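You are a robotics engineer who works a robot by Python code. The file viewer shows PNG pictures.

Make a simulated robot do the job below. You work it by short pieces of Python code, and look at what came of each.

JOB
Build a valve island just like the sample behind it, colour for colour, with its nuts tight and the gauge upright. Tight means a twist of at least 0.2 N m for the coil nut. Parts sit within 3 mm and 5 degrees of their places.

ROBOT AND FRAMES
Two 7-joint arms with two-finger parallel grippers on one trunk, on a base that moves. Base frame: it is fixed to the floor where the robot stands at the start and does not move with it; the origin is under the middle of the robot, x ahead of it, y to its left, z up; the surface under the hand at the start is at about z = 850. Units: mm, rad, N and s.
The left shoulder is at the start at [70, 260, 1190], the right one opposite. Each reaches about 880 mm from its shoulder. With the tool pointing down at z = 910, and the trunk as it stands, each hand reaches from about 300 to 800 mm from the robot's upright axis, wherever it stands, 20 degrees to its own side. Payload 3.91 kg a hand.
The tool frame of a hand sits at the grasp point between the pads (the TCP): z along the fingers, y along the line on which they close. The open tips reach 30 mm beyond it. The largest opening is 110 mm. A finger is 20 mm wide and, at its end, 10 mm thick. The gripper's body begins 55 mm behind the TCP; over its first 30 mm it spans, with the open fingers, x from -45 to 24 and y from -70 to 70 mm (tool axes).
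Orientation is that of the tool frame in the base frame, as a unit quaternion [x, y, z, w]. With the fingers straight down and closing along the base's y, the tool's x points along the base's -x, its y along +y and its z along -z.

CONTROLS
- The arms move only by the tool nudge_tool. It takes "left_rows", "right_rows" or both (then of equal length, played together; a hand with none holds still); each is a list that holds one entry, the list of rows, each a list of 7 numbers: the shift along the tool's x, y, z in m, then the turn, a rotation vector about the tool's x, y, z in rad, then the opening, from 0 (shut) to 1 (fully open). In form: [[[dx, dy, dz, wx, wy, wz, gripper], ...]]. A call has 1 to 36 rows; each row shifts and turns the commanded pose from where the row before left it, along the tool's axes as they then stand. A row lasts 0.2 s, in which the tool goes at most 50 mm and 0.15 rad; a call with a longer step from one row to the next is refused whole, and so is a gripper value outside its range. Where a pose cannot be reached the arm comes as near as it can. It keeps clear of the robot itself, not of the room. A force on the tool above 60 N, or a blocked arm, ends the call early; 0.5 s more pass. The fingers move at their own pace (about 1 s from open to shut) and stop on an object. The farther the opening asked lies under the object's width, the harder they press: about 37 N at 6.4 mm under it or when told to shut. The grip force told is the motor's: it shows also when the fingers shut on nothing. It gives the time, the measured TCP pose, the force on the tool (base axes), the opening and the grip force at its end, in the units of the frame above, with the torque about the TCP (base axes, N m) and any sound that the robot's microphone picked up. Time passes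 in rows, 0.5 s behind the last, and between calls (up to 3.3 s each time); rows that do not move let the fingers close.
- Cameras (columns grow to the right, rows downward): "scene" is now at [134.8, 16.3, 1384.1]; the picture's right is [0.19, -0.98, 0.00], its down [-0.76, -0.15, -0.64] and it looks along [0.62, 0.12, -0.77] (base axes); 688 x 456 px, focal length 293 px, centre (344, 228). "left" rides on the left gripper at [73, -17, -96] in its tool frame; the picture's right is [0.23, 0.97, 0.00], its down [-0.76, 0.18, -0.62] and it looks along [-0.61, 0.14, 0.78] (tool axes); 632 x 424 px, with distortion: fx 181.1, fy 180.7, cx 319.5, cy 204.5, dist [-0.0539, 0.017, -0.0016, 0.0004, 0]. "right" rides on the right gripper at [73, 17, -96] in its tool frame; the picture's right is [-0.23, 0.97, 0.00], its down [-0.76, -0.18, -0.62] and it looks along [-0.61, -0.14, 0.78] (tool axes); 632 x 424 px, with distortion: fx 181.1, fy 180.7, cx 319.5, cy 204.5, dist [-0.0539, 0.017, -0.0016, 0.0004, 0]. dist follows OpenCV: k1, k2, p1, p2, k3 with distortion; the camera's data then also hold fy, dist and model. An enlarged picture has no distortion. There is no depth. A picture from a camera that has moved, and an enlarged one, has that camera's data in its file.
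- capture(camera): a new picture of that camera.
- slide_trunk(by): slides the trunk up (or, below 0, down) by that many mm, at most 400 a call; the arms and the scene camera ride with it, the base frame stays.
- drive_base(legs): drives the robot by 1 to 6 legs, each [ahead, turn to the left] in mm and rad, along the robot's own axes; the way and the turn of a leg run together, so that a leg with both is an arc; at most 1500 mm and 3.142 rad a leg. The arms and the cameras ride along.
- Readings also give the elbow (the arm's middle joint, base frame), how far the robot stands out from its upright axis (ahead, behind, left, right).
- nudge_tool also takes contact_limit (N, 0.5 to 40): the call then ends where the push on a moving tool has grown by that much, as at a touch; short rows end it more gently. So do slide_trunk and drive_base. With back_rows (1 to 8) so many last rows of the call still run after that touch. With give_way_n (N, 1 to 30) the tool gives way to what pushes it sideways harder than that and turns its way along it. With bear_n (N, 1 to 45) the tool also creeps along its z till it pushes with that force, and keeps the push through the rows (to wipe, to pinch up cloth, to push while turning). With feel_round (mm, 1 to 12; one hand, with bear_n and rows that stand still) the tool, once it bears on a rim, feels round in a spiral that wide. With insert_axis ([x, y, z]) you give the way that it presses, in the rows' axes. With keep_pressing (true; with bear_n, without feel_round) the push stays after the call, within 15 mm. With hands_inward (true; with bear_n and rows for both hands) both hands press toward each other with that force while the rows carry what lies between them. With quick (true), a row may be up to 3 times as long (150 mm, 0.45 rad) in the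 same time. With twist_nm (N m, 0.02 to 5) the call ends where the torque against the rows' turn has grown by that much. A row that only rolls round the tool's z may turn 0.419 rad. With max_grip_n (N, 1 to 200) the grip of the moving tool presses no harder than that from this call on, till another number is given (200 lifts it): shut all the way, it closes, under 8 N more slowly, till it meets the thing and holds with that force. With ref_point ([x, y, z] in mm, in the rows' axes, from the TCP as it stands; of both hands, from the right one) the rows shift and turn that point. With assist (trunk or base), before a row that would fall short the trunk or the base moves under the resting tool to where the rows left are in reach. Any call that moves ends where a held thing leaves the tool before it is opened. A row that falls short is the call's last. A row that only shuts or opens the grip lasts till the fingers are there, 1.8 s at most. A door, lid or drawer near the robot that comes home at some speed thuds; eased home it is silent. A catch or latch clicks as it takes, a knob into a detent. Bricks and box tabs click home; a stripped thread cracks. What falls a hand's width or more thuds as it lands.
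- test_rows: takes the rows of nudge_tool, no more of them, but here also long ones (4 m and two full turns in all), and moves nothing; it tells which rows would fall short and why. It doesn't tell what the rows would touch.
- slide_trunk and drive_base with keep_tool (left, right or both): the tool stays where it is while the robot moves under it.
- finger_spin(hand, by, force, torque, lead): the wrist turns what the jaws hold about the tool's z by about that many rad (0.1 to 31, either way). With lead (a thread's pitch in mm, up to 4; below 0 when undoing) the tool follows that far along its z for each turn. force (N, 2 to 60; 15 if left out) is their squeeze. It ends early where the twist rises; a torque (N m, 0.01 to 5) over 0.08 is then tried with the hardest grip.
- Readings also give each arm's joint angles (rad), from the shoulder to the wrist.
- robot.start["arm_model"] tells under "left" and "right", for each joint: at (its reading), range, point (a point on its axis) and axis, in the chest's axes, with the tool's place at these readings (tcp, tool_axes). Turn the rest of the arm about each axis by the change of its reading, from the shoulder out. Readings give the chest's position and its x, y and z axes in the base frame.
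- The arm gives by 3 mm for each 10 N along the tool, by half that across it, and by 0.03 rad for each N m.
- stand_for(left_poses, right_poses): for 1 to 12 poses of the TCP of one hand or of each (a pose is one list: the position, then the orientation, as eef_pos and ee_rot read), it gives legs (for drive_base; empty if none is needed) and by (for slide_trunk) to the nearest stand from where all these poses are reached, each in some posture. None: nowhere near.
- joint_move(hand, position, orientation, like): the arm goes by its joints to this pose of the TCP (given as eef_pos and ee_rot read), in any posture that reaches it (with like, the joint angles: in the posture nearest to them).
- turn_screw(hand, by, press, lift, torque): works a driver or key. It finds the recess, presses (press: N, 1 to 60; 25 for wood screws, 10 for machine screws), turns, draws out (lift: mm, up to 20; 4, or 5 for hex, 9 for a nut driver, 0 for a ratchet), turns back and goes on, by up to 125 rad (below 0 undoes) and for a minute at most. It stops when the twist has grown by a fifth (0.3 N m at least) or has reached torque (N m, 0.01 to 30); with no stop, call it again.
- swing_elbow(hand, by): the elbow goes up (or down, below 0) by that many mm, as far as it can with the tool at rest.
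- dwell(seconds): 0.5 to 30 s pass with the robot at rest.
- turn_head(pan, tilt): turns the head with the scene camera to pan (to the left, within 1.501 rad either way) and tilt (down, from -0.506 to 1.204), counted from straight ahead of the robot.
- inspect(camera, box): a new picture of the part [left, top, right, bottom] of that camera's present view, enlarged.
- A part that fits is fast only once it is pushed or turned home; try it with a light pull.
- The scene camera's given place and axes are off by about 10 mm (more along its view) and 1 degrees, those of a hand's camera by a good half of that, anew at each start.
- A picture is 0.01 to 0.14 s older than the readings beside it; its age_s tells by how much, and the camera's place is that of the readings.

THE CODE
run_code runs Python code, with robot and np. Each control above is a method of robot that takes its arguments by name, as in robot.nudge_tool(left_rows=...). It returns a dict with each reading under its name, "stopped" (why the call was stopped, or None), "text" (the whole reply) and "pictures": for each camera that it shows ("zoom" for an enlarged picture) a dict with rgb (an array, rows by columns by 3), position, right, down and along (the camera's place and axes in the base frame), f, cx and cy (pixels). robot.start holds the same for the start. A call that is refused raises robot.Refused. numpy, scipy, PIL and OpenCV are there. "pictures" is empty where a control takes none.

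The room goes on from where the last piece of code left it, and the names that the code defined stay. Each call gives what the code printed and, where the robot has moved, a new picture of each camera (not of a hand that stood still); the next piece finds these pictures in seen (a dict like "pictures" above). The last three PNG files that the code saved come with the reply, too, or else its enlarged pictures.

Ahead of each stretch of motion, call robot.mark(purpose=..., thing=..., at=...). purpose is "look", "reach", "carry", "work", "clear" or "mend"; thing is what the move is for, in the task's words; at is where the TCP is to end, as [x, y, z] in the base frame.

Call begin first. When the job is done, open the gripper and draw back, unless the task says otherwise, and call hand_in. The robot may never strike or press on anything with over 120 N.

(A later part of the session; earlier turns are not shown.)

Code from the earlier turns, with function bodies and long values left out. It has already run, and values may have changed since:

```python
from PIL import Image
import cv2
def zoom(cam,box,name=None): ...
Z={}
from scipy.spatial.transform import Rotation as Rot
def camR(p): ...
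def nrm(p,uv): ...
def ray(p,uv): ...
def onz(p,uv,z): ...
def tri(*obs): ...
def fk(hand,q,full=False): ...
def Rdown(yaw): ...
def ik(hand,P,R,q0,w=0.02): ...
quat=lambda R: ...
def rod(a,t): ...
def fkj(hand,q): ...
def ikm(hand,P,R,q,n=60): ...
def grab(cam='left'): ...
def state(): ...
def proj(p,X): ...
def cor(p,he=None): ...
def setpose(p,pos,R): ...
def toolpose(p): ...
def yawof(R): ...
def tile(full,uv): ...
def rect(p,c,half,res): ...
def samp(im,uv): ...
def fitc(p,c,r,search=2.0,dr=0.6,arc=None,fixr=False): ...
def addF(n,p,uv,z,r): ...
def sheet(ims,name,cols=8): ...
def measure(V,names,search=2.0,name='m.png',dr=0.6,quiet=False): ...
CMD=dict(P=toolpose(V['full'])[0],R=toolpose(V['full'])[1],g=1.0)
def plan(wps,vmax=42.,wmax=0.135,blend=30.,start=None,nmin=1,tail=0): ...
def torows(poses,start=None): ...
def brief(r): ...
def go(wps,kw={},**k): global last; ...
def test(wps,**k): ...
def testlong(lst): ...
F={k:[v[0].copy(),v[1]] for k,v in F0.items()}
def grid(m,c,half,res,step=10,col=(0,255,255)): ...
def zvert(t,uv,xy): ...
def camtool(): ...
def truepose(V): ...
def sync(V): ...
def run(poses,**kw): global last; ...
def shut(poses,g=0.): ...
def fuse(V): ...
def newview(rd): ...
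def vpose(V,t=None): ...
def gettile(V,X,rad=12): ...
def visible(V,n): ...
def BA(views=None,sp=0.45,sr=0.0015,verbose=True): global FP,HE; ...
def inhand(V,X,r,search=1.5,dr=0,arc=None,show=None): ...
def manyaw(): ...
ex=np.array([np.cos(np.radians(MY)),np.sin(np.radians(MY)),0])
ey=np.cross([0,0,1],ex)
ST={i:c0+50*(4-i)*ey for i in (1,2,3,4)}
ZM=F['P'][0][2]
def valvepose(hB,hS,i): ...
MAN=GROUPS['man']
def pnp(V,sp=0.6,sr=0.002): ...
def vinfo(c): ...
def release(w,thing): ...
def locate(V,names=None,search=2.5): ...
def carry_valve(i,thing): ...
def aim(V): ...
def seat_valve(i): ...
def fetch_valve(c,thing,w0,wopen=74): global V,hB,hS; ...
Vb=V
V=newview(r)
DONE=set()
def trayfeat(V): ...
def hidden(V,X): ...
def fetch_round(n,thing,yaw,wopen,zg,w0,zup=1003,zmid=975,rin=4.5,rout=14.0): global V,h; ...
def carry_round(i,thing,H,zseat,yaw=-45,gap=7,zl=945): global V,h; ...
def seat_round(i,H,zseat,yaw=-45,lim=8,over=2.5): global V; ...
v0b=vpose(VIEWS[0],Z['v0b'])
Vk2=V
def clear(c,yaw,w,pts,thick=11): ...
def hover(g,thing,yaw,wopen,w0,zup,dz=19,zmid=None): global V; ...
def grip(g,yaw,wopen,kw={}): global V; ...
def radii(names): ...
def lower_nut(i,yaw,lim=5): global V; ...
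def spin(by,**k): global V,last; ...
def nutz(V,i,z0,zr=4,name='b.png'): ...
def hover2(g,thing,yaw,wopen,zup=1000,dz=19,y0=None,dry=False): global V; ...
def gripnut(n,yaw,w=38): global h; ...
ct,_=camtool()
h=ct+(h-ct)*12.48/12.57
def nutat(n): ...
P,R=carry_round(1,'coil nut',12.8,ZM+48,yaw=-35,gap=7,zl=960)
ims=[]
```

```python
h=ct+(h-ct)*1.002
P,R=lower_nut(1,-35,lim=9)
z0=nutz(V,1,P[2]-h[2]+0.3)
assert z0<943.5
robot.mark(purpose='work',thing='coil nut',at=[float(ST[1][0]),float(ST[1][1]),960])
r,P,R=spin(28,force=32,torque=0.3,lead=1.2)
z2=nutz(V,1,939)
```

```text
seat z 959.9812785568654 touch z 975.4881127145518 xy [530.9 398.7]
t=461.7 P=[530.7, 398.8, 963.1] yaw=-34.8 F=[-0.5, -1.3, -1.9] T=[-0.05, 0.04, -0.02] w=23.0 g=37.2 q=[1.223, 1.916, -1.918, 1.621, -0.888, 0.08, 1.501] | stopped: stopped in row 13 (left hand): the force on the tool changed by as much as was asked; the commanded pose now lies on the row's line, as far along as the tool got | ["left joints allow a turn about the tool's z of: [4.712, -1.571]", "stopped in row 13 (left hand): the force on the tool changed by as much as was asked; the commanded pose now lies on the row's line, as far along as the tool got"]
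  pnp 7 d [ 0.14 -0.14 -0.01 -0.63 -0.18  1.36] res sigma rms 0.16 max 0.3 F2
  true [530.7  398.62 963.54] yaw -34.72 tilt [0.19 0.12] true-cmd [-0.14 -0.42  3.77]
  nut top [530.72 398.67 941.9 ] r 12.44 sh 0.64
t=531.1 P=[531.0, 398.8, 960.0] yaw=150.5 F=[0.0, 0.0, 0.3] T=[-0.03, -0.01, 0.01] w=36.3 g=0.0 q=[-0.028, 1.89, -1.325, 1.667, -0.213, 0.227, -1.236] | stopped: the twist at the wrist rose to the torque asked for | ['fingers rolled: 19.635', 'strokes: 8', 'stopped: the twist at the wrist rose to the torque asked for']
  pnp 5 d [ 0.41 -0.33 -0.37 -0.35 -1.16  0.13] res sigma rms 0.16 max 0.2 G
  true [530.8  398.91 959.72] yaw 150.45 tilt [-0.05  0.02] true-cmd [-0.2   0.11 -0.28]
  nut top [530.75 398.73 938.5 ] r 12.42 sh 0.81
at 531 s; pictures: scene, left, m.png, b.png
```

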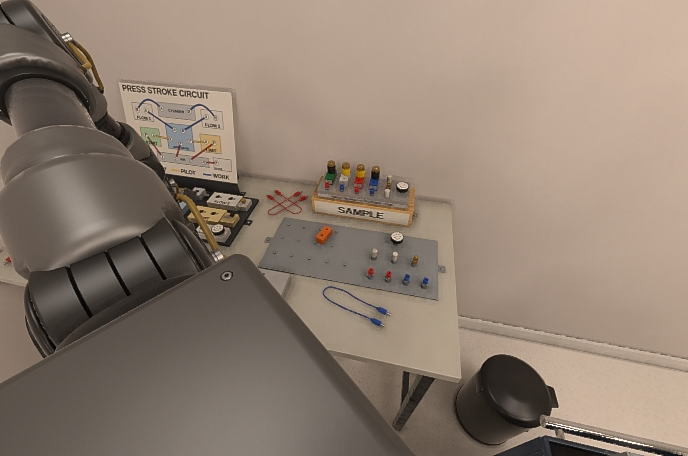

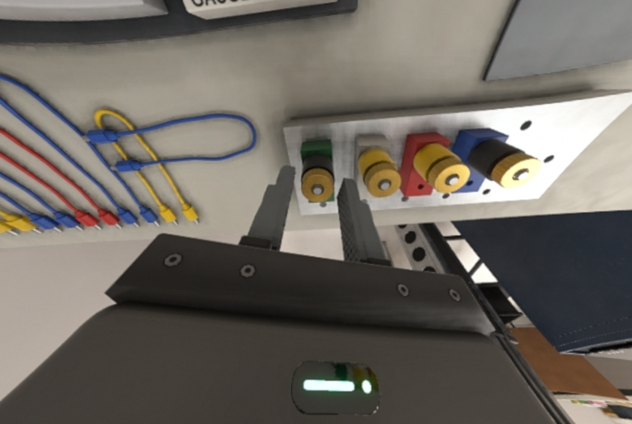

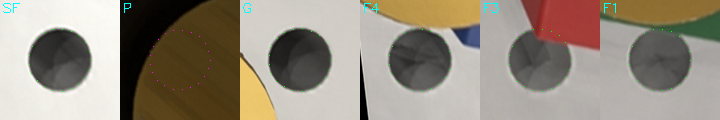

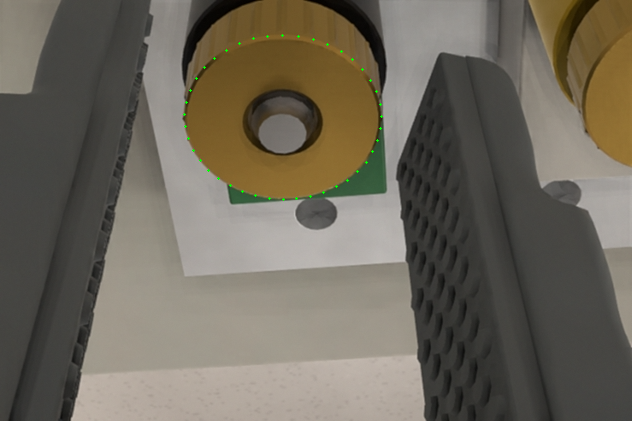

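```python
CMD.update(P=P.copy(),R=R.copy())
def drawcyl(t,xy,prof,col=(0,255,0)):
    m=t['rgb'].copy()
    for z,r_ in prof:
        for a in np.arange(0,6.28,0.12):cv2.circle(m,tuple(np.round(proj(t,[xy[0]+r_*np.cos(a),xy[1]+r_*np.sin(a),z])[0]).astype(int).tolist()),1,col,-1)
    return m
t=vpose(Vk2,Z['fit3']);Image.fromarray(t['rgb']).save('a.png')
ts=vpose(Vb,Z['sil']);s1=np.array([589.41,-109.1,894.75])
print('sil top',fitc(ts,s1,5.5,1,1.0),fitc(ts,s1-[0,0,2],8,1,0.6))
Image.fromarray(drawcyl(ts,s1,[(894.75,5.7),(892.3,8),(863.8,9.2),(853.8,9.2)])).save('b.png')
tp=vpose(Vk2,Z['plug'])
print('plug',tri((v0b,(195,232)),(tp,(252,295))),'s2',tri((v0b,(305,248)),(vpose(Vb,Z['sil2']),(135,246))))
tg=vpose(Vk2,Z['gau3']);print('gauge',tri((v0b,(335,367)),(tg,(305,281)),(vpose(Vb,Z['gau']),(272,276))))
Image.fromarray(Z['t3']['rgb']).save('c.png')
```

```text
sil top (array([ 589.46, -108.9 ,  894.75]), np.float64(6.323813122847642), np.float64(0.04650026236676025), np.float64(0.5)) (array([ 589.76, -109.  ,  892.75]), np.float64(7.927761260648543), np.float64(0.055473968266536285), np.float64(0.7638888888888888))
plug (array([ 568.08, -229.97,  893.35]), [np.float64(0.1473016454036465), np.float64(0.14730164540378132)]) s2 (array([ 578.52, -167.48,  894.24]), [np.float64(0.19017988768946104), np.float64(0.1901798876894496)])
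gauge (array([ 651.51, -184.96,  888.82]), [np.float64(1.2316032738506313), np.float64(0.9166999289541464), np.float64(0.3990189546433268)])
at 531 s; pictures: a.png, b.png, c.png
```

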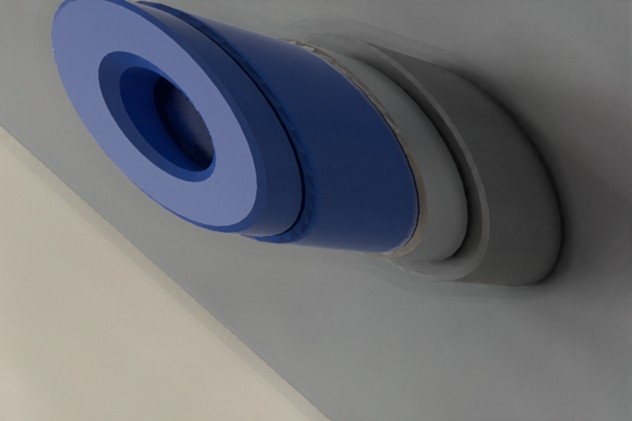

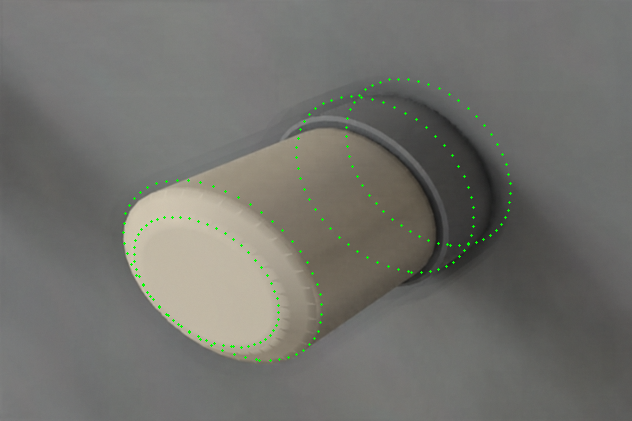

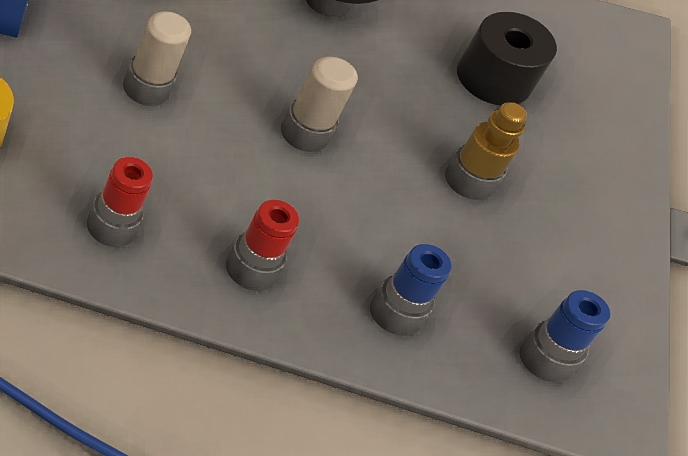

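```python
print('cup base s1',onz(ts,(413,175),853.8))
def fitat(n):return np.r_[F[n][0][:2],900.]
for n in('fr1','fr2','fb1','fb2'):F[n][1]=3.05
P,R=hover2(fitat('fr1'),'red fitting',-40,30,dz=27)
Z['f1']=zoom('left',[270,135,370,202],'b.png')
```

```text
cup base s1 [ 590.64 -111.34  853.8 ]
t=536.6 P=[520.2, -95.5, 926.7] yaw=-40.1 F=[-0.6, -0.1, 0.3] T=[-0.01, -0.03, 0.01] w=29.8 g=0.1 q=[1.307, 0.871, -1.731, 1.644, -1.218, -0.194, 2.442] | stopped: None | ["left joints allow a turn about the tool's z of: [5.585, -0.524]"]
  pnp 5 d [ 0.6  -0.12 -0.76 -1.3   1.01 -1.67] res sigma rms 0.32 max 0.7 fr1
  true [520.5  -95.23 925.44] yaw -40.25 tilt [-0.08 -0.21] true-cmd [-1.59  2.09 -1.56]
at 537 s; pictures: scene, left, m.png, b.png
```

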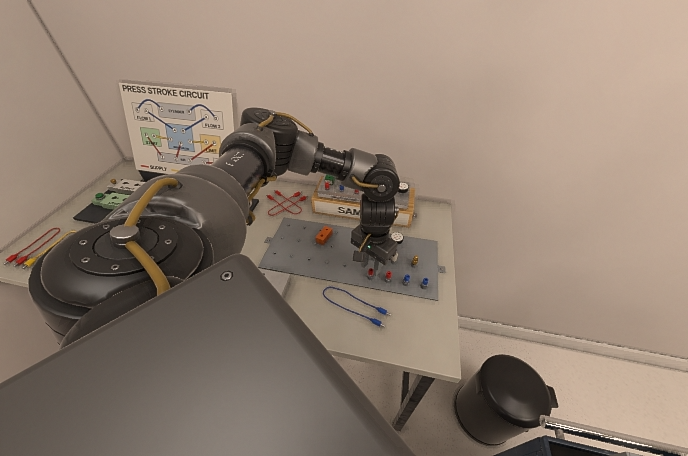

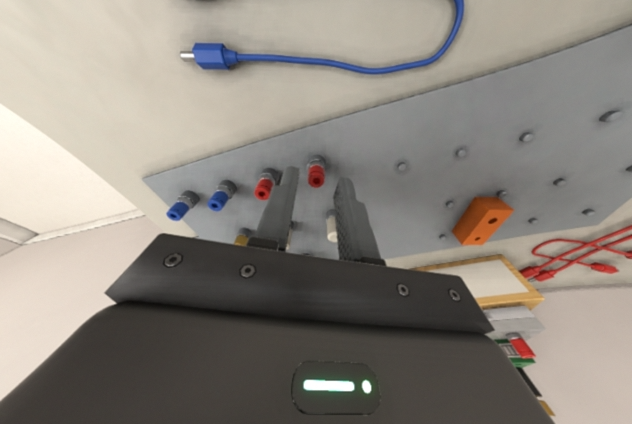

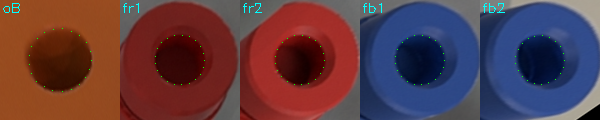

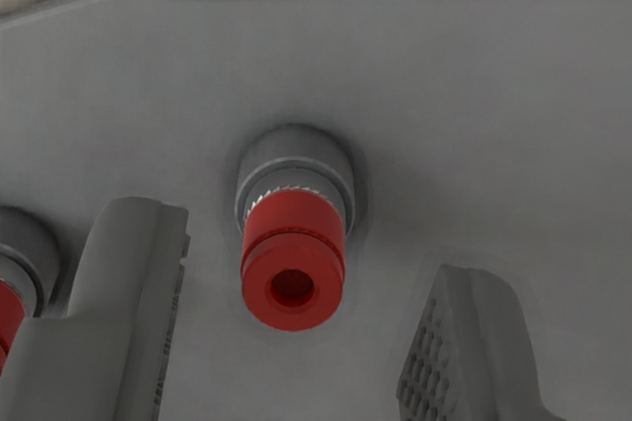

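```python
t=vpose(V,Z['f1']);c=F['fr1'][0]
def ringz(t,xy,r_,uv):
    "height at which the near side of a ring of this radius shows at uv"
    o,d=ray(t,uv);p=o[:2]-np.array(xy[:2]);A=d[:2]@d[:2];B=2*p@d[:2];C=p@p-r_*r_;s=(-B-np.sqrt(max(B*B-4*A*C,0)))/(2*A);return (o+s*d)[2]
def silr(t,xy,uv):
    o,d=ray(t,uv);n=np.array([-d[1],d[0]]);n/=np.linalg.norm(n);return (o[:2]-np.array(xy[:2]))@n
print('radii',[(round(silr(t,c,a),2),round(silr(t,c,b),2)) for a,b in [((242,288),(342.5,290)),((240.5,270),(345,270)),((243.5,232),(345.5,232)),((244,212),(346.5,212)),((235,205),(355,205))]])
print('top',fitc(t,c+[0,0,1],6.6,0.6,0.5),fitc(t,c+[0,0,1],4,0.6,0.3))
for nm,r_,uv in [('ring low',7.0,(292,233)),('red/grey',7.3,(293,190)),('grey low',7.7,(293,168)),('cup rim',9.2,(295,156)),('cup base',9.2,(297,124))]:print(nm,ringz(t,c,r_,uv))
```

```text
radii [(np.float64(-6.74), np.float64(6.67)), (np.float64(-7.19), np.float64(7.09)), (np.float64(-7.36), np.float64(7.34)), (np.float64(-7.6), np.float64(7.59)), (np.float64(-9.04), np.float64(8.9))]
top (array([521.58, -97.1 , 889.08]), np.float64(6.681570625144322), np.float64(0.02517573247161932), np.float64(0.9027777777777778)) (array([522.  , -97.42, 889.08]), np.float64(3.509566183638348), np.float64(0.05222673542309248), np.float64(0.7222222222222222))
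ring low 885.5860289685936
red/grey 873.7397536051708
grey low 867.5869394450449
cup rim 866.8478923755214
cup base 855.6271204789916
at 537 s; pictures: none, as the robot has not moved
```

```python
def gripfit(n,yaw,w=30):
    global h
    g=np.r_[F[n][0][:2],901.]
    r=grip(g,yaw,w);DONE.add(n)
    P,R=locate(V,trayfeat(V) or ['P'])
    ims=[];h,_,r1=inhand(V,F[n][0],3.05,show=ims,search=2.5);h2,_,r2=inhand(V,P+R@h+[0,0,0.6],6.68,show=ims,search=0.7);sheet(ims,'a.png')
    return r1,r2,h2
r1,r2,h2=gripfit('fr1',-40)
Z['f2']=zoom('left',[270,145,370,212],'b.png')
```

```text
t=538.7 P=[520.4, -98.1, 901.3] yaw=-39.6 F=[0.3, 0.4, -0.1] T=[0.0, -0.01, 0.0] w=13.5 g=37.2 q=[1.262, 0.84, -1.737, 1.574, -1.178, -0.206, 2.41] | stopped: None | ["left joints allow a turn about the tool's z of: [5.585, -0.698]"]
  pnp 2 d [ 0.53 -0.23  0.24 -0.18 -0.8   0.27] res sigma rms 0.20 max 0.3 fr2
  true [521.38 -97.88 901.5 ] yaw -39.65 tilt [-0.04  0.37] true-cmd [-2.3   1.54 -1.06]
  held: world [521.49 -98.07 888.08] r 2.94 rms 0.03 sh 1.00 tool [-0.27 -0.14 13.42]
  held: world [521.56 -97.86 888.68] r 6.51 rms 0.06 sh 0.56 tool [-0.19  0.07 12.82]
at 539 s; pictures: scene, left, m.png, a.png, b.png
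```

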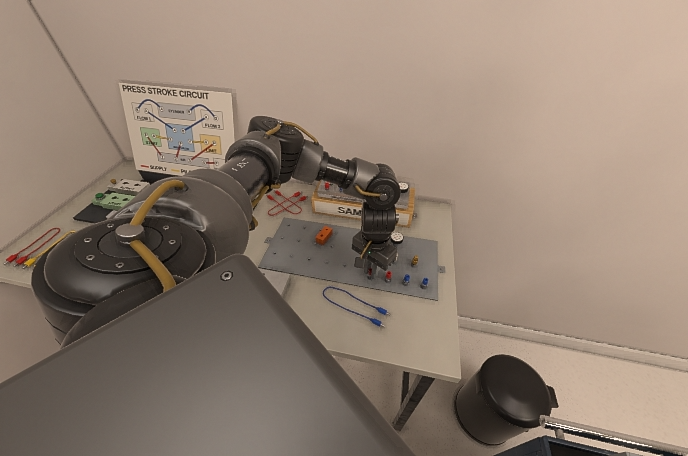

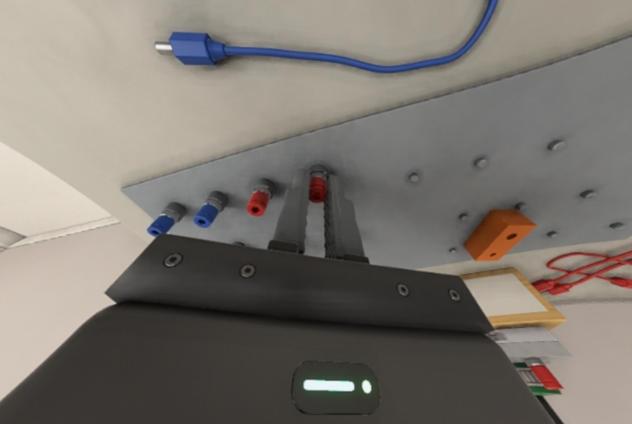

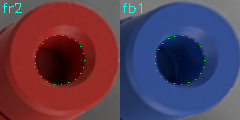

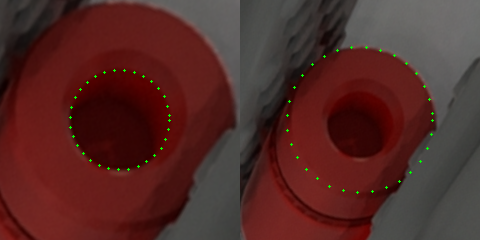

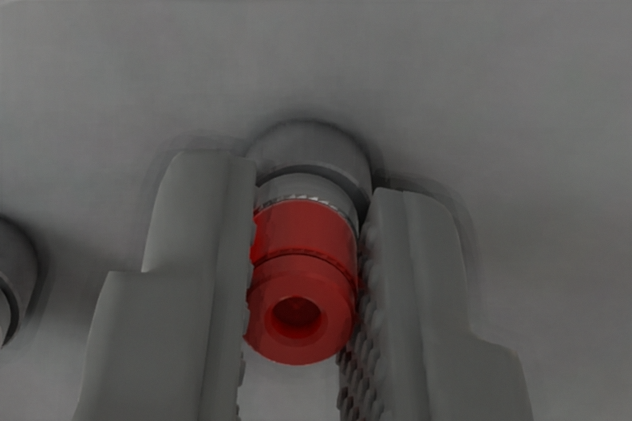

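```python
def hole(n):return F[n][0].copy()
def carry_push(n,thing,tipz,yaw,zseat,gap=6,zt=968,via=True):
    "tipz: depth of the stem's tip in the tool"
    global V
    R=Rdown(yaw);xy=(hole(n)-R@np.r_[h[:2],0])[:2];zh=ZM+gap+tipz
    robot.mark(purpose='carry',thing=thing,at=[*map(float,xy),float(zseat)])
    P=CMD['P'];y0=yawof(CMD['R'])
    wps=[([P[0],P[1],zt-8],None,None)]
    if via:
        v=hole('SF')-8*ey+2*ex;wps.append(([v[0],v[1],zt],y0+(yaw-y0)*0.6,None))
    wps+=[([*xy,zt-3],yaw,None),([*xy,zh],yaw,None)]
    poses=plan(wps,blend=30)
    r=run(poses);V=newview(r)
    return locate(V,[k for k in MAN if k!=n and k not in DONE and visible(V,k) and not hidden(V,F[k][0])])
CMD['P']=CMD['P']+[-1.0,0.8,-0.8]
P,R=carry_push('F1','red fitting',47,-25,913)
ims=[];inhand(V,P+R@h,3.0,show=ims,search=0.5);print(hole('F1'))
Z['f3']=zoom('left',[270,130,370,197],'b.png')
```

```text
t=542.6 P=[467.1, 409.6, 928.7] yaw=-25.2 F=[-0.3, 0.3, -0.1] T=[0.03, -0.01, -0.01] w=13.5 g=36.8 q=[1.236, 1.981, -2.135, 1.752, -0.688, -0.014, 1.681] | stopped: None | ["left joints allow a turn about the tool's z of: [4.887, -1.396]"]
  pnp 5 d [-0.38 -0.09  0.21 -0.47  0.94  0.26] res sigma rms 0.26 max 0.5 P
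  true [467.04 410.11 929.23] yaw -25.06 tilt [0.26 0.23] true-cmd [-0.57 -0.92 -1.25]
  held: world [467.29 409.92 915.81] r 2.97 rms 0.03 sh 1.00 tool [-0.28 -0.14 13.42]
[467.8  410.8  877.75]
at 543 s; pictures: scene, left, m.png, b.png
```

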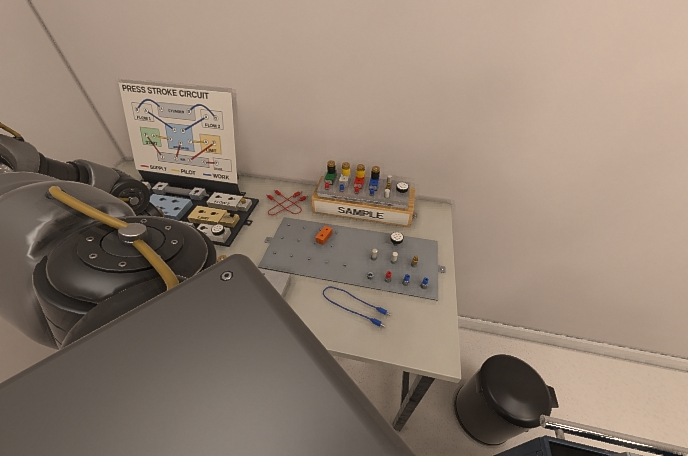

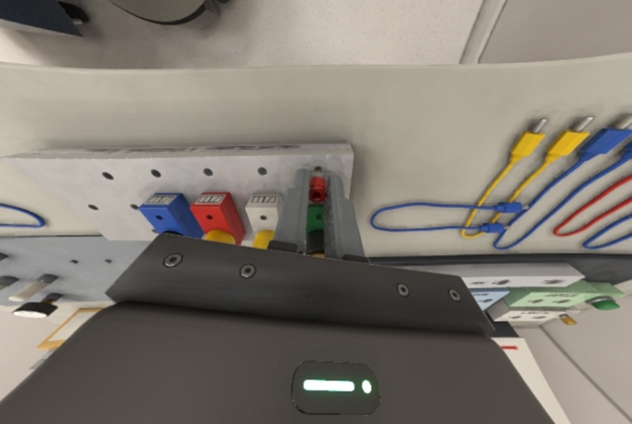

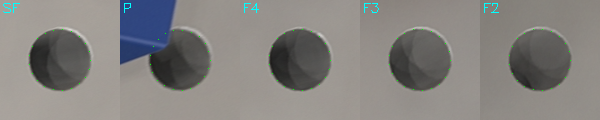

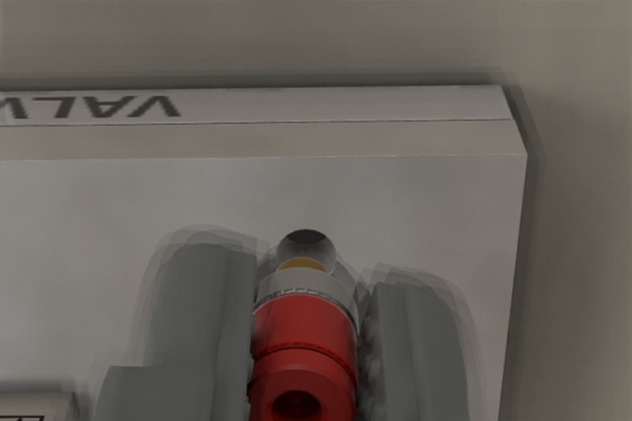

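```python
t=vpose(V,Z['f3']);c=P+R@h
for nm,r_,uv in [('ring low',7.0,(299,347)),('red/grey',7.3,(301,293)),('grey low',7.7,(302,267)),('stem',3.7,(302,257))]:print(nm,c[2]-ringz(t,c,r_,uv))
m=drawcyl(t,c,[(c[2]-14.35,7.3),(c[2]-20.5,7.6),(c[2]-32.5,3.8)])
m=drawcyl(dict(t,rgb=m),hole('F1'),[(ZM,4.3)],(0,0,255))
Image.fromarray(cv2.resize(m[200:421,190:420],None,fx=3,fy=3,interpolation=cv2.INTER_CUBIC)).save('a.png')
Image.fromarray(cv2.resize(t['rgb'][200:421,190:420],None,fx=3,fy=3,interpolation=cv2.INTER_CUBIC)).save('b.png')
```

```text
ring low 3.0275018554061717
red/grey 14.705175971655763
grey low 20.4894315129128
stem 30.55052902782279
at 543 s; pictures: a.png, b.png
```

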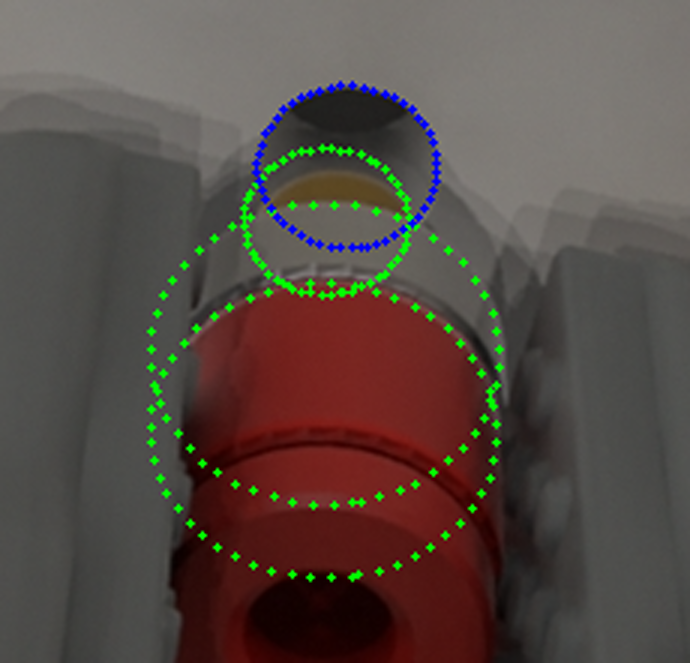

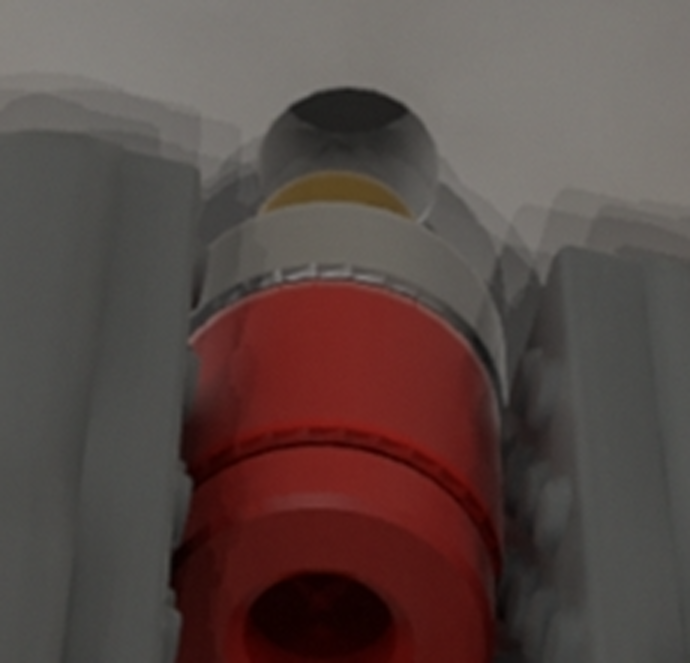

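```python
def insert(n,yaw,zs,lim,over,drop=3.0,v=2.5):
    global V
    R=Rdown(yaw);xy=(hole(n)-R@np.r_[h[:2],0])[:2];a=aim(V);P,R=truepose(V)
    poses=plan([(*a([*xy,P[2]-drop],yaw),None),(*a([*xy,zs-over],yaw),None)],vmax=v,blend=1.0)
    print('seat z',zs,'xy',xy);r=run(poses,contact_limit=lim)
    V=newview(r);P,R=locate(V,[k for k in MAN if k!=n and k not in DONE and visible(V,k) and not hidden(V,F[k][0])])
    if r['stopped']:CMD['P'][2]=P[2]-0.3
    return P,R
h=np.array([-0.28,-0.1,13.42])
P,R=insert('F1',-25,ZM+21+h[2],8,2)
inhand(V,P+R@h,3.0,search=1.5)
Z['f3']=zoom('left',[270,130,370,197],'b.png')
```

```text
seat z 911.8976001660812 xy [467.59 411.01]
t=545.2 P=[467.8, 411.8, 916.5] yaw=-25.1 F=[-1.1, -1.7, 0.5] T=[-0.14, 0.1, 0.01] w=13.5 g=36.9 q=[1.251, 1.95, -2.194, 1.705, -0.644, 0.024, 1.676] | stopped: stopped in row 10 (left hand): the force on the tool changed by as much as was asked; the commanded pose now lies on the row's line, as far along as the tool got | ["left joints allow a turn about the tool's z of: [4.887, -1.571]", "stopped in row 10 (left hand): the force on the tool changed by as much as was asked; the commanded pose now lies on the row's line, as far along as the tool got"]
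  pnp 4 d [ 0.2  -1.15  0.04 -0.69 -0.44  0.2 ] res sigma rms 0.22 max 0.4 F2
  true [468.03 411.4  916.76] yaw -25.03 tilt [-0.48 -0.76] true-cmd [-0.13 -0.53  5.61]
  held: world [468.11 411.01 903.34] r 2.94 rms 0.03 sh 0.68 tool [-0.27 -0.11 13.42]
at 545 s; pictures: scene, left, m.png, b.png
```

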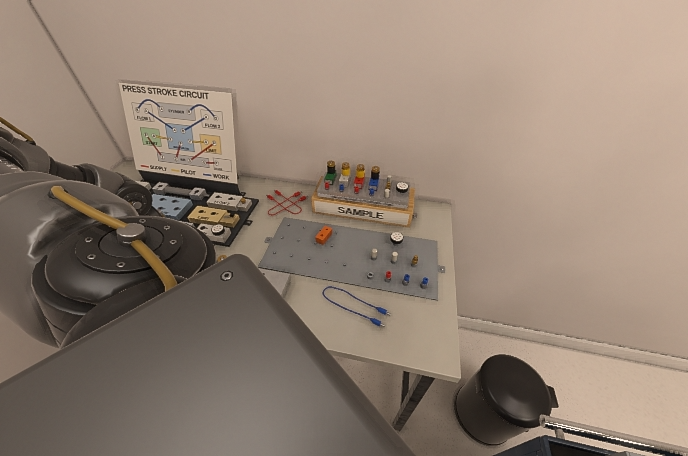

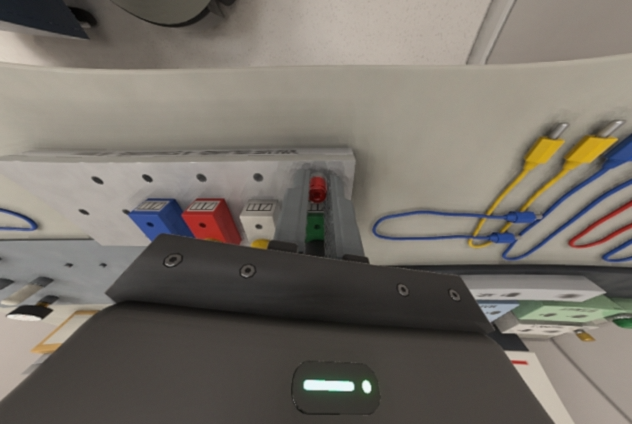

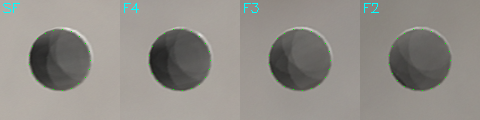

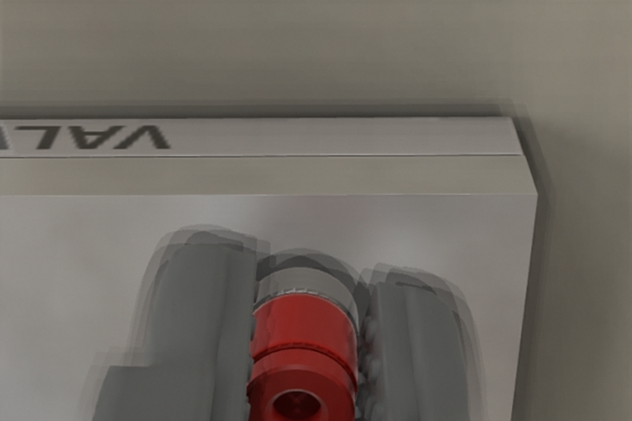

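```python
def press(n,yaw,force,nrows=8,thing=None,k=0.6):
    global V
    P,R=truepose(V);xy=(hole(n)-Rdown(yaw)@np.r_[h[:2],0])[:2]
    dR=Rot.from_matrix(Rdown(yaw)@R.T).as_rotvec()*k
    p=CMD['P']+np.r_[(xy-P[:2])*k,0];Rn=Rot.from_rotvec(dR).as_matrix()@CMD['R']
    r=run([(p,Rn,0.)]*nrows,bear_n=force)
    V=newview(r);P,R=locate(V,[q for q in MAN if q!=n and q not in DONE and visible(V,q) and not hidden(V,F[q][0])])
    return P,R
robot.mark(purpose='work',thing='red fitting',at=[467.6,411.0,912])
P,R=press('F1',-25,20)
print(last['text'].split('head pan')[1])
inhand(V,P+R@h,3.0,search=2.5)
Z['f3']=zoom('left',[270,130,370,197],'b.png')
```

```text
t=546.9 P=[467.6, 409.8, 912.0] yaw=-25.1 F=[-0.8, -1.0, 19.6] T=[-0.08, 0.05, 0.0] w=13.5 g=36.8 q=[1.257, 1.934, -2.22, 1.703, -0.623, -0.002, 1.686] | stopped: None | ["left joints allow a turn about the tool's z of: [4.887, -1.571]", 'heard: snap']
  pnp 4 d [ 0.03  0.2  -0.14  0.26  0.07  0.07] res sigma rms 0.11 max 0.2 F4
  true [467.63 410.63 912.15] yaw -25.02 tilt [0.12 0.3 ] true-cmd [-0.26 -1.07 -4.31]
, tilt: [0.848, 0.801]
heard: snap
  held: world [467.91 410.52 898.73] r 2.95 rms 0.04 sh 0.78 tool [-0.3  -0.05 13.42]
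at 547 s; pictures: scene, left, m.png, b.png
```

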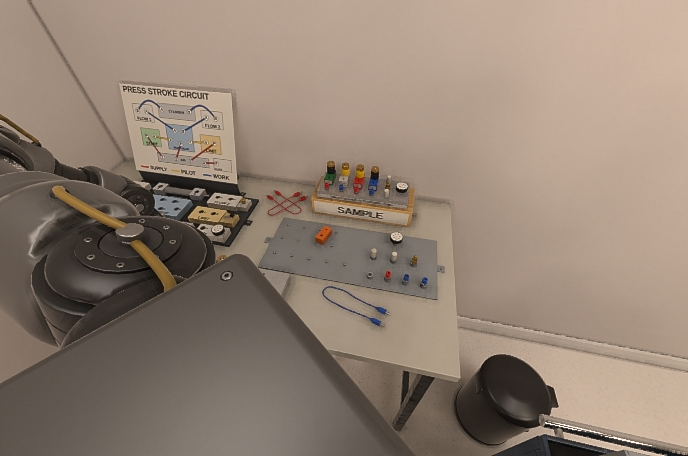

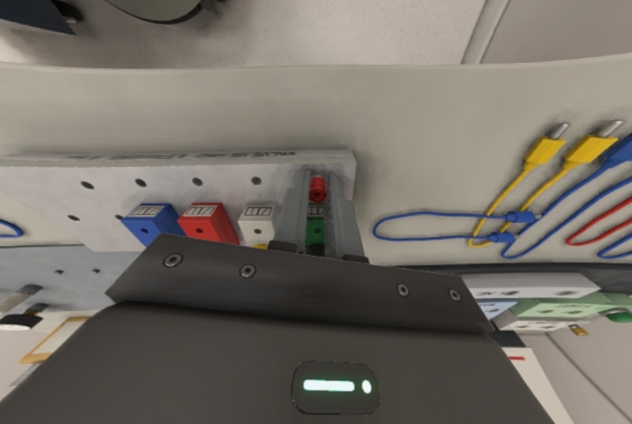

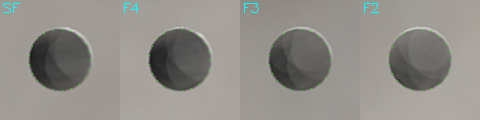

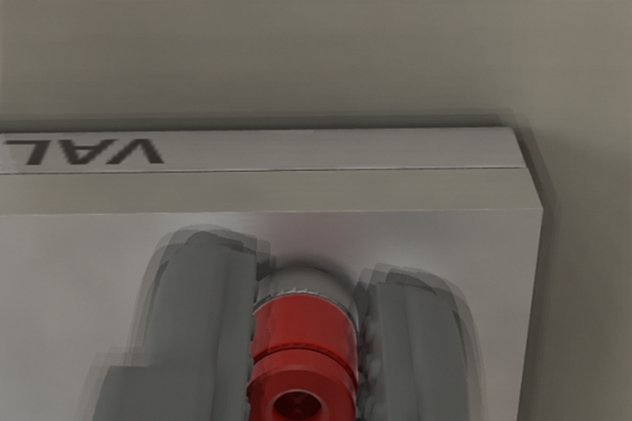

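```python
def pull(d=1.6):
    global V
    p=CMD['P'];R=CMD['R']
    r=run([(p+[0,0,d/2],R,0.),(p+[0,0,d],R,0.)]+[(p+[0,0,d],R,0.)]*2)
    print('  mean force',r.get('left_mean force'));return r
CMD['P'][2]=P[2]
r=pull()
V=newview(r);P,R=locate(V,['F2','F3','F4','SF'])
```

```text
t=547.8 P=[467.6, 409.9, 912.0] yaw=-25.1 F=[-1.2, -2.8, 16.1] T=[-0.07, 0.05, -0.05] w=13.5 g=36.0 q=[1.255, 1.934, -2.218, 1.705, -0.625, 0.0, 1.686] | stopped: None | ["left joints allow a turn about the tool's z of: [4.887, -1.571]"]
  mean force [-1.33, -1.75, 16.48]
  pnp 4 d [ 0.02  0.16 -0.17  0.52  0.05  0.04] res sigma rms 0.22 max 0.4 F4
  true [467.67 410.66 912.12] yaw -25.03 tilt [0.07 0.24] true-cmd [-0.23 -1.03 -1.63]
at 548 s; pictures: scene, m.png
```

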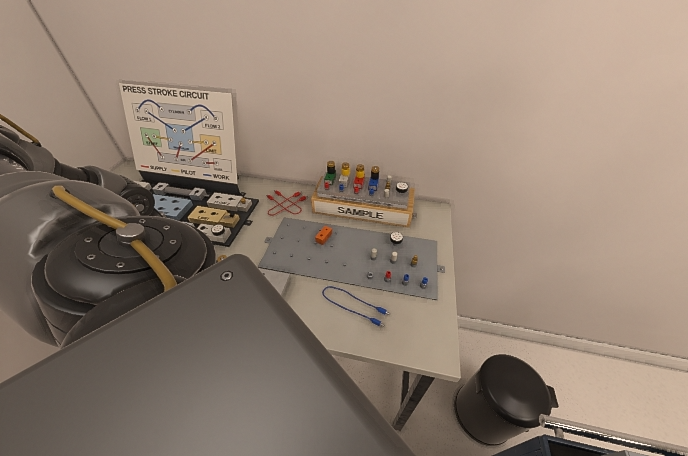

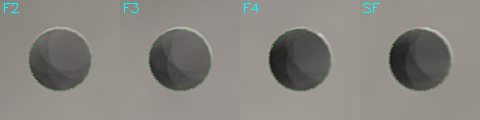

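```python
r=pull(6.8)
V=newview(r);P,R=locate(V,['F2','F3','F4','SF'])
```

```text
t=548.8 P=[467.9, 410.0, 912.1] yaw=-25.1 F=[-2.5, -1.9, -3.3] T=[-0.13, 0.09, -0.02] w=13.5 g=36.6 q=[1.25, 1.937, -2.21, 1.709, -0.63, 0.003, 1.686] | stopped: None | ["left joints allow a turn about the tool's z of: [4.887, -1.571]"]
  mean force [-2.74, -3.28, -3.41]
  pnp 4 d [-0.11  0.2   0.15 -0.03  0.07 -0.88] res sigma rms 0.14 max 0.3 F4
  true [467.95 410.8  912.07] yaw -25.11 tilt [-0.26 -0.01] true-cmd [ 0.05 -0.89 -8.48]
at 549 s; pictures: scene, m.png
```

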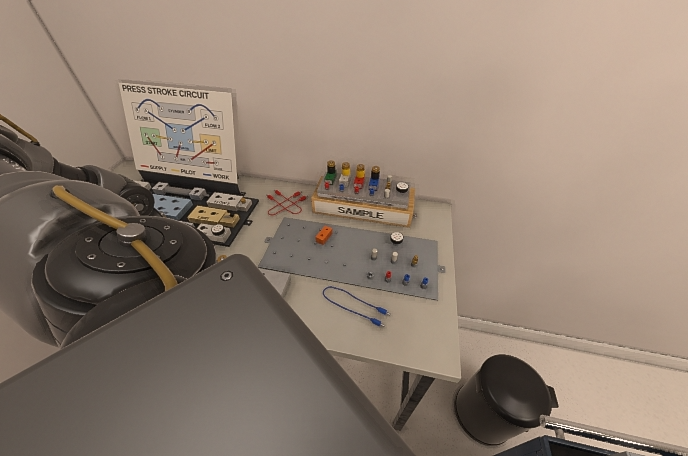

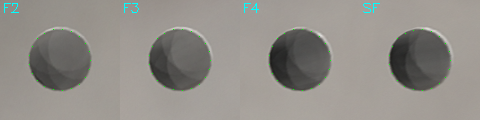

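```python
CMD['P'][2]=P[2]+1.8;DONE.add('F1')
def hover3(g,thing,yaw,wopen,dz=26,zt=958,via=True):
    global V
    robot.mark(purpose='reach',thing=thing,at=[float(x) for x in g])
    P=CMD['P'];gh=np.array(g)+[0,0,dz];y0=yawof(CMD['R']);w0=CMD['g']*110
    wps=[([P[0],P[1],zt],None,w0)]
    if via:
        v=hole('SF')-8*ey+2*ex;wps.append(([v[0],v[1],zt+4],y0+(yaw-y0)*0.4,wopen))
    wps+=[([g[0],g[1],max(zt,gh[2]+25)],yaw,wopen),(gh,yaw,wopen)]
    r=run(plan(wps,blend=25));V=newview(r);return locate(V,trayfeat(V) or ['P'],search=3.5)
def fitat(n):return np.r_[F[n][0][:2],901.]
release(26,'red fitting')
P,R=hover3(fitat('fb1'),'blue fitting',-40,30)
assert np.hypot(*(P-fitat('fb1'))[:2])<4
r1,r2,h2=gripfit('fb1',-40)
Z['f2']=zoom('left',[270,145,370,212],'b.png')
```

```text
t=549.7 P=[467.3, 411.0, 911.5] yaw=-25.1 F=[0.2, 0.5, -0.8] T=[0.01, -0.02, -0.02] w=26.6 g=0.0 q=[1.25, 1.937, -2.21, 1.707, -0.63, 0.005, 1.686] | stopped: None | ["left joints allow a turn about the tool's z of: [4.887, -1.571]"]
t=554.0 P=[499.8, -195.8, 925.7] yaw=-40.2 F=[-0.9, -0.3, 0.1] T=[0.02, 0.03, -0.01] w=30.6 g=0.0 q=[1.372, 0.604, -1.799, 1.443, -1.213, -0.12, 2.524] | stopped: None | ["left joints allow a turn about the tool's z of: [5.76, -0.524]"]
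  pnp 2 d [ 0.25  0.61  0.01  0.87 -0.37  0.42] res sigma rms 0.09 max 0.1 fb1
  true [ 499.6  -194.36  925.61] yaw -40.27 tilt [0.05 0.19] true-cmd [-3.56  1.18 -1.39]
t=556.1 P=[506.0, -196.1, 900.1] yaw=-40.0 F=[0.8, -0.3, 0.4] T=[-0.02, -0.03, 0.02] w=13.3 g=37.0 q=[1.328, 0.588, -1.806, 1.368, -1.162, -0.126, 2.473] | stopped: None | ["left joints allow a turn about the tool's z of: [5.76, -0.524]"]
  pnp 2 d [-0.47  0.22  0.67 -0.24  0.14  0.08] res sigma rms 0.22 max 0.3 fb2
  true [ 505.88 -196.28  901.26] yaw -39.90 tilt [ 0.02 -0.4 ] true-cmd [-0.83  0.45 -1.13]
  held: world [ 504.07 -194.58  888.09] r 2.95 rms 0.04 sh 1.00 tool [ 2.54  0.21 13.16]
  held: world [ 503.87 -194.5   888.69] r 6.68 rms 0.04 sh 0.69 tool [ 2.74  0.14 12.56]
at 556 s; pictures: scene, left, m.png, a.png, b.png
```

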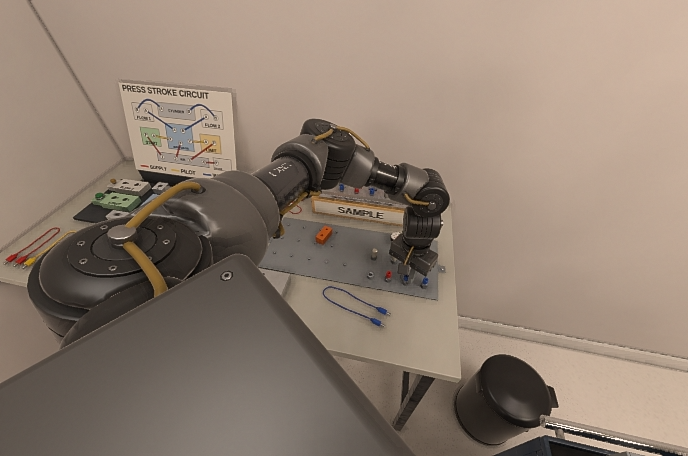

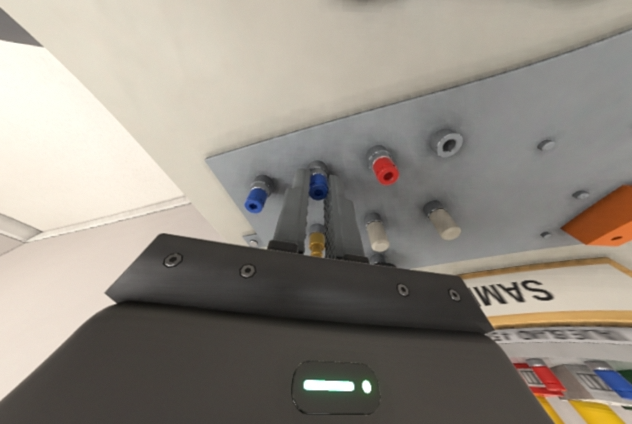

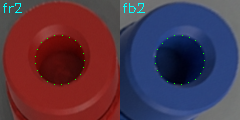

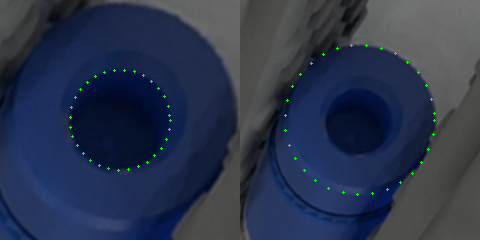

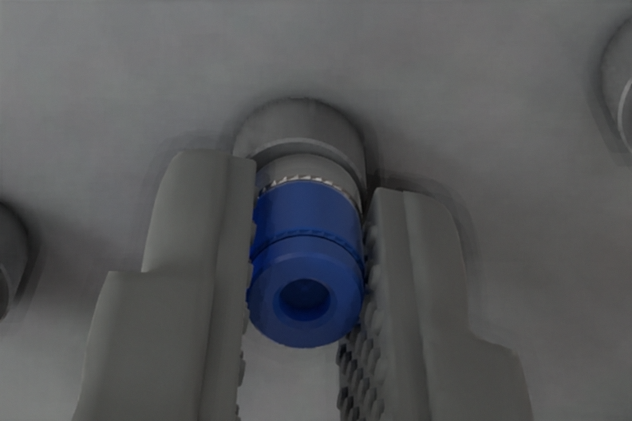

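```python
CMD['P']=CMD['P']+[-0.5,0.0,-1.0]
def fitcheck(V,uvs=None):
    P,R=truepose(V);hh,c,r1=inhand(V,P+R@h,2.96,search=0.8)
    t=vpose(V,zoom('left',[270,130,370,197]));ax=R[:,2]
    m=t['rgb'].copy()
    for dz,r_ in [(14.6,7.3),(20.5,7.6),(30.0,4.0)]:
        for a in np.arange(-1.3,1.31,0.13):
            X=c+ax*dz+r_*(R[:,0]*np.cos(a)+R[:,1]*np.sin(a));u=proj(t,X)[0]
            m[int(u[1]),int(u[0])]=(0,255,0)
    Image.fromarray(cv2.resize(m[200:421,190:420],None,fx=3,fy=3,interpolation=cv2.INTER_CUBIC)).save('b.png');return hh
P,R=carry_push('F2','blue fitting',44.5,-25,912,gap=7)
h=fitcheck(V);print(hole('F2'))
```

```text
t=560.2 P=[462.8, 359.7, 928.4] yaw=-25.3 F=[0.8, 0.8, 0.1] T=[-0.02, 0.02, 0.01] w=13.3 g=36.9 q=[1.3, 1.957, -2.112, 1.876, -0.78, -0.12, 1.794] | stopped: None | ["left joints allow a turn about the tool's z of: [4.887, -1.222]"]
  pnp 5 d [ 0.29 -0.33 -0.17  0.67  0.05  0.84] res sigma rms 0.17 max 0.3 G
  true [462.36 360.31 928.32] yaw -25.18 tilt [0.12 0.17] true-cmd [ 1.83 -0.16 -0.66]
  held: world [460.12 361.61 915.16] r 2.94 rms 0.02 sh 1.00 tool [ 2.6   0.18 13.16]
[458.32 361.73 877.7 ]
at 560 s; pictures: scene, left, m.png, b.png
```

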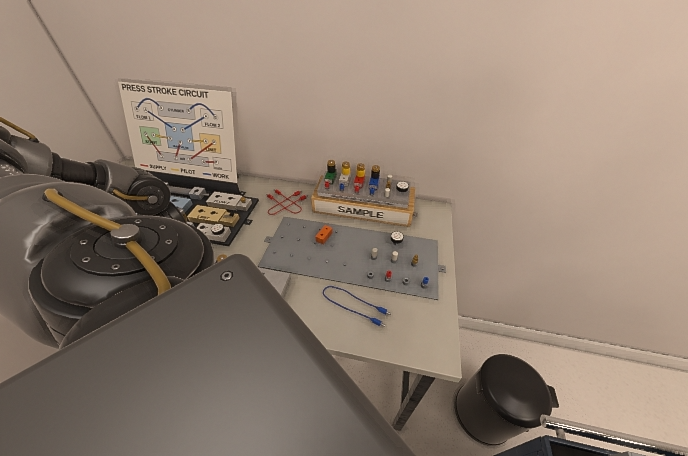

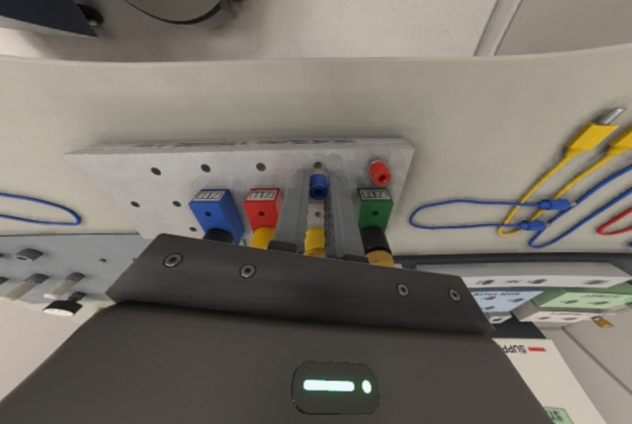

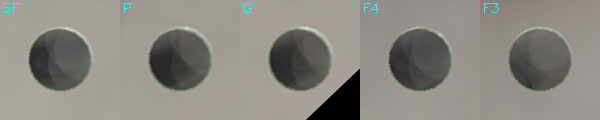

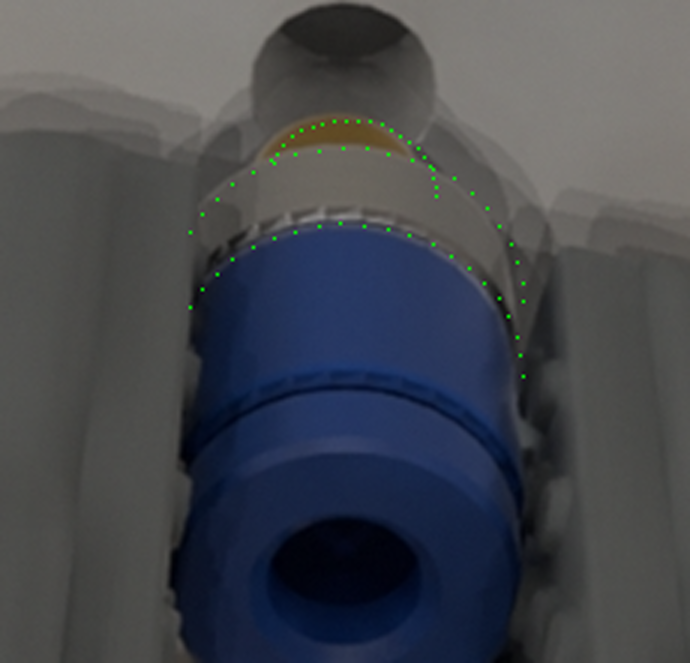

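```python
def aim(V,k=1.0):
    P,R=truepose(V);dP=(P-CMD['P'])*[k,k,1];dR=Rot.from_rotvec(Rot.from_matrix(R@CMD['R'].T).as_rotvec()*0.6).as_matrix()
    return lambda p,yaw:(np.array(p,float)-dP,dR.T@Rdown(yaw))
def push_home(n,yaw,zs,hs,thing,lim=24,k=0.85,drop=3.5):
    "hs: the stem's xy in the tool"
    global V
    R=Rdown(yaw);xy=(hole(n)-R@np.r_[hs[:2],0])[:2];a=aim(V,k);P,R=truepose(V)
    poses=plan([(*a([*xy,P[2]-drop],yaw),None),(*a([*xy,zs-12],yaw),None)],vmax=2.6,blend=1.0)
    print('seat z',zs,'xy',xy);robot.mark(purpose='work',thing=thing,at=[*map(float,xy),float(zs)]);r=run(poses,contact_limit=lim)
    V=newview(r);P,R=locate(V,[q for q in MAN if q!=n and q not in DONE and visible(V,q) and not hidden(V,F[q][0])])
    if r['stopped']:CMD['P'][2]=P[2]
    return r,P,R
r,P,R=push_home('F2',-25,ZM+21.2+h[2],[2.75,-0.3],'blue fitting')
Z['f3']=zoom('left',[270,130,370,197],'b.png')
if 'snap' in r['text']:
    r=pull(1.8);V=newview(r);P,R=locate(V,['F3','F4','SF','G'])
```

```text
seat z 911.8348256039568 xy [460.94 360.84]
t=562.6 P=[460.7, 361.2, 918.9] yaw=-25.2 F=[0.5, -2.5, -0.5] T=[-0.06, -0.04, 0.0] w=13.3 g=37.0 q=[1.299, 1.944, -2.145, 1.866, -0.744, -0.12, 1.791] | stopped: stopped in row 10 (left hand): the force on the tool changed by as much as was asked; the commanded pose now lies on the row's line, as far along as the tool got | ["left joints allow a turn about the tool's z of: [4.887, -1.222]", "stopped in row 10 (left hand): the force on the tool changed by as much as was asked; the commanded pose now lies on the row's line, as far along as the tool got"]
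  pnp 5 d [-0.22 -0.45  0.74 -1.44  0.41 -0.54] res sigma rms 0.25 max 0.6 SF
  true [461.03 360.8  919.91] yaw -25.22 tilt [ 0.01 -0.11] true-cmd [ 1.65 -0.18 19.41]
at 563 s; pictures: scene, left, m.png, b.png
```

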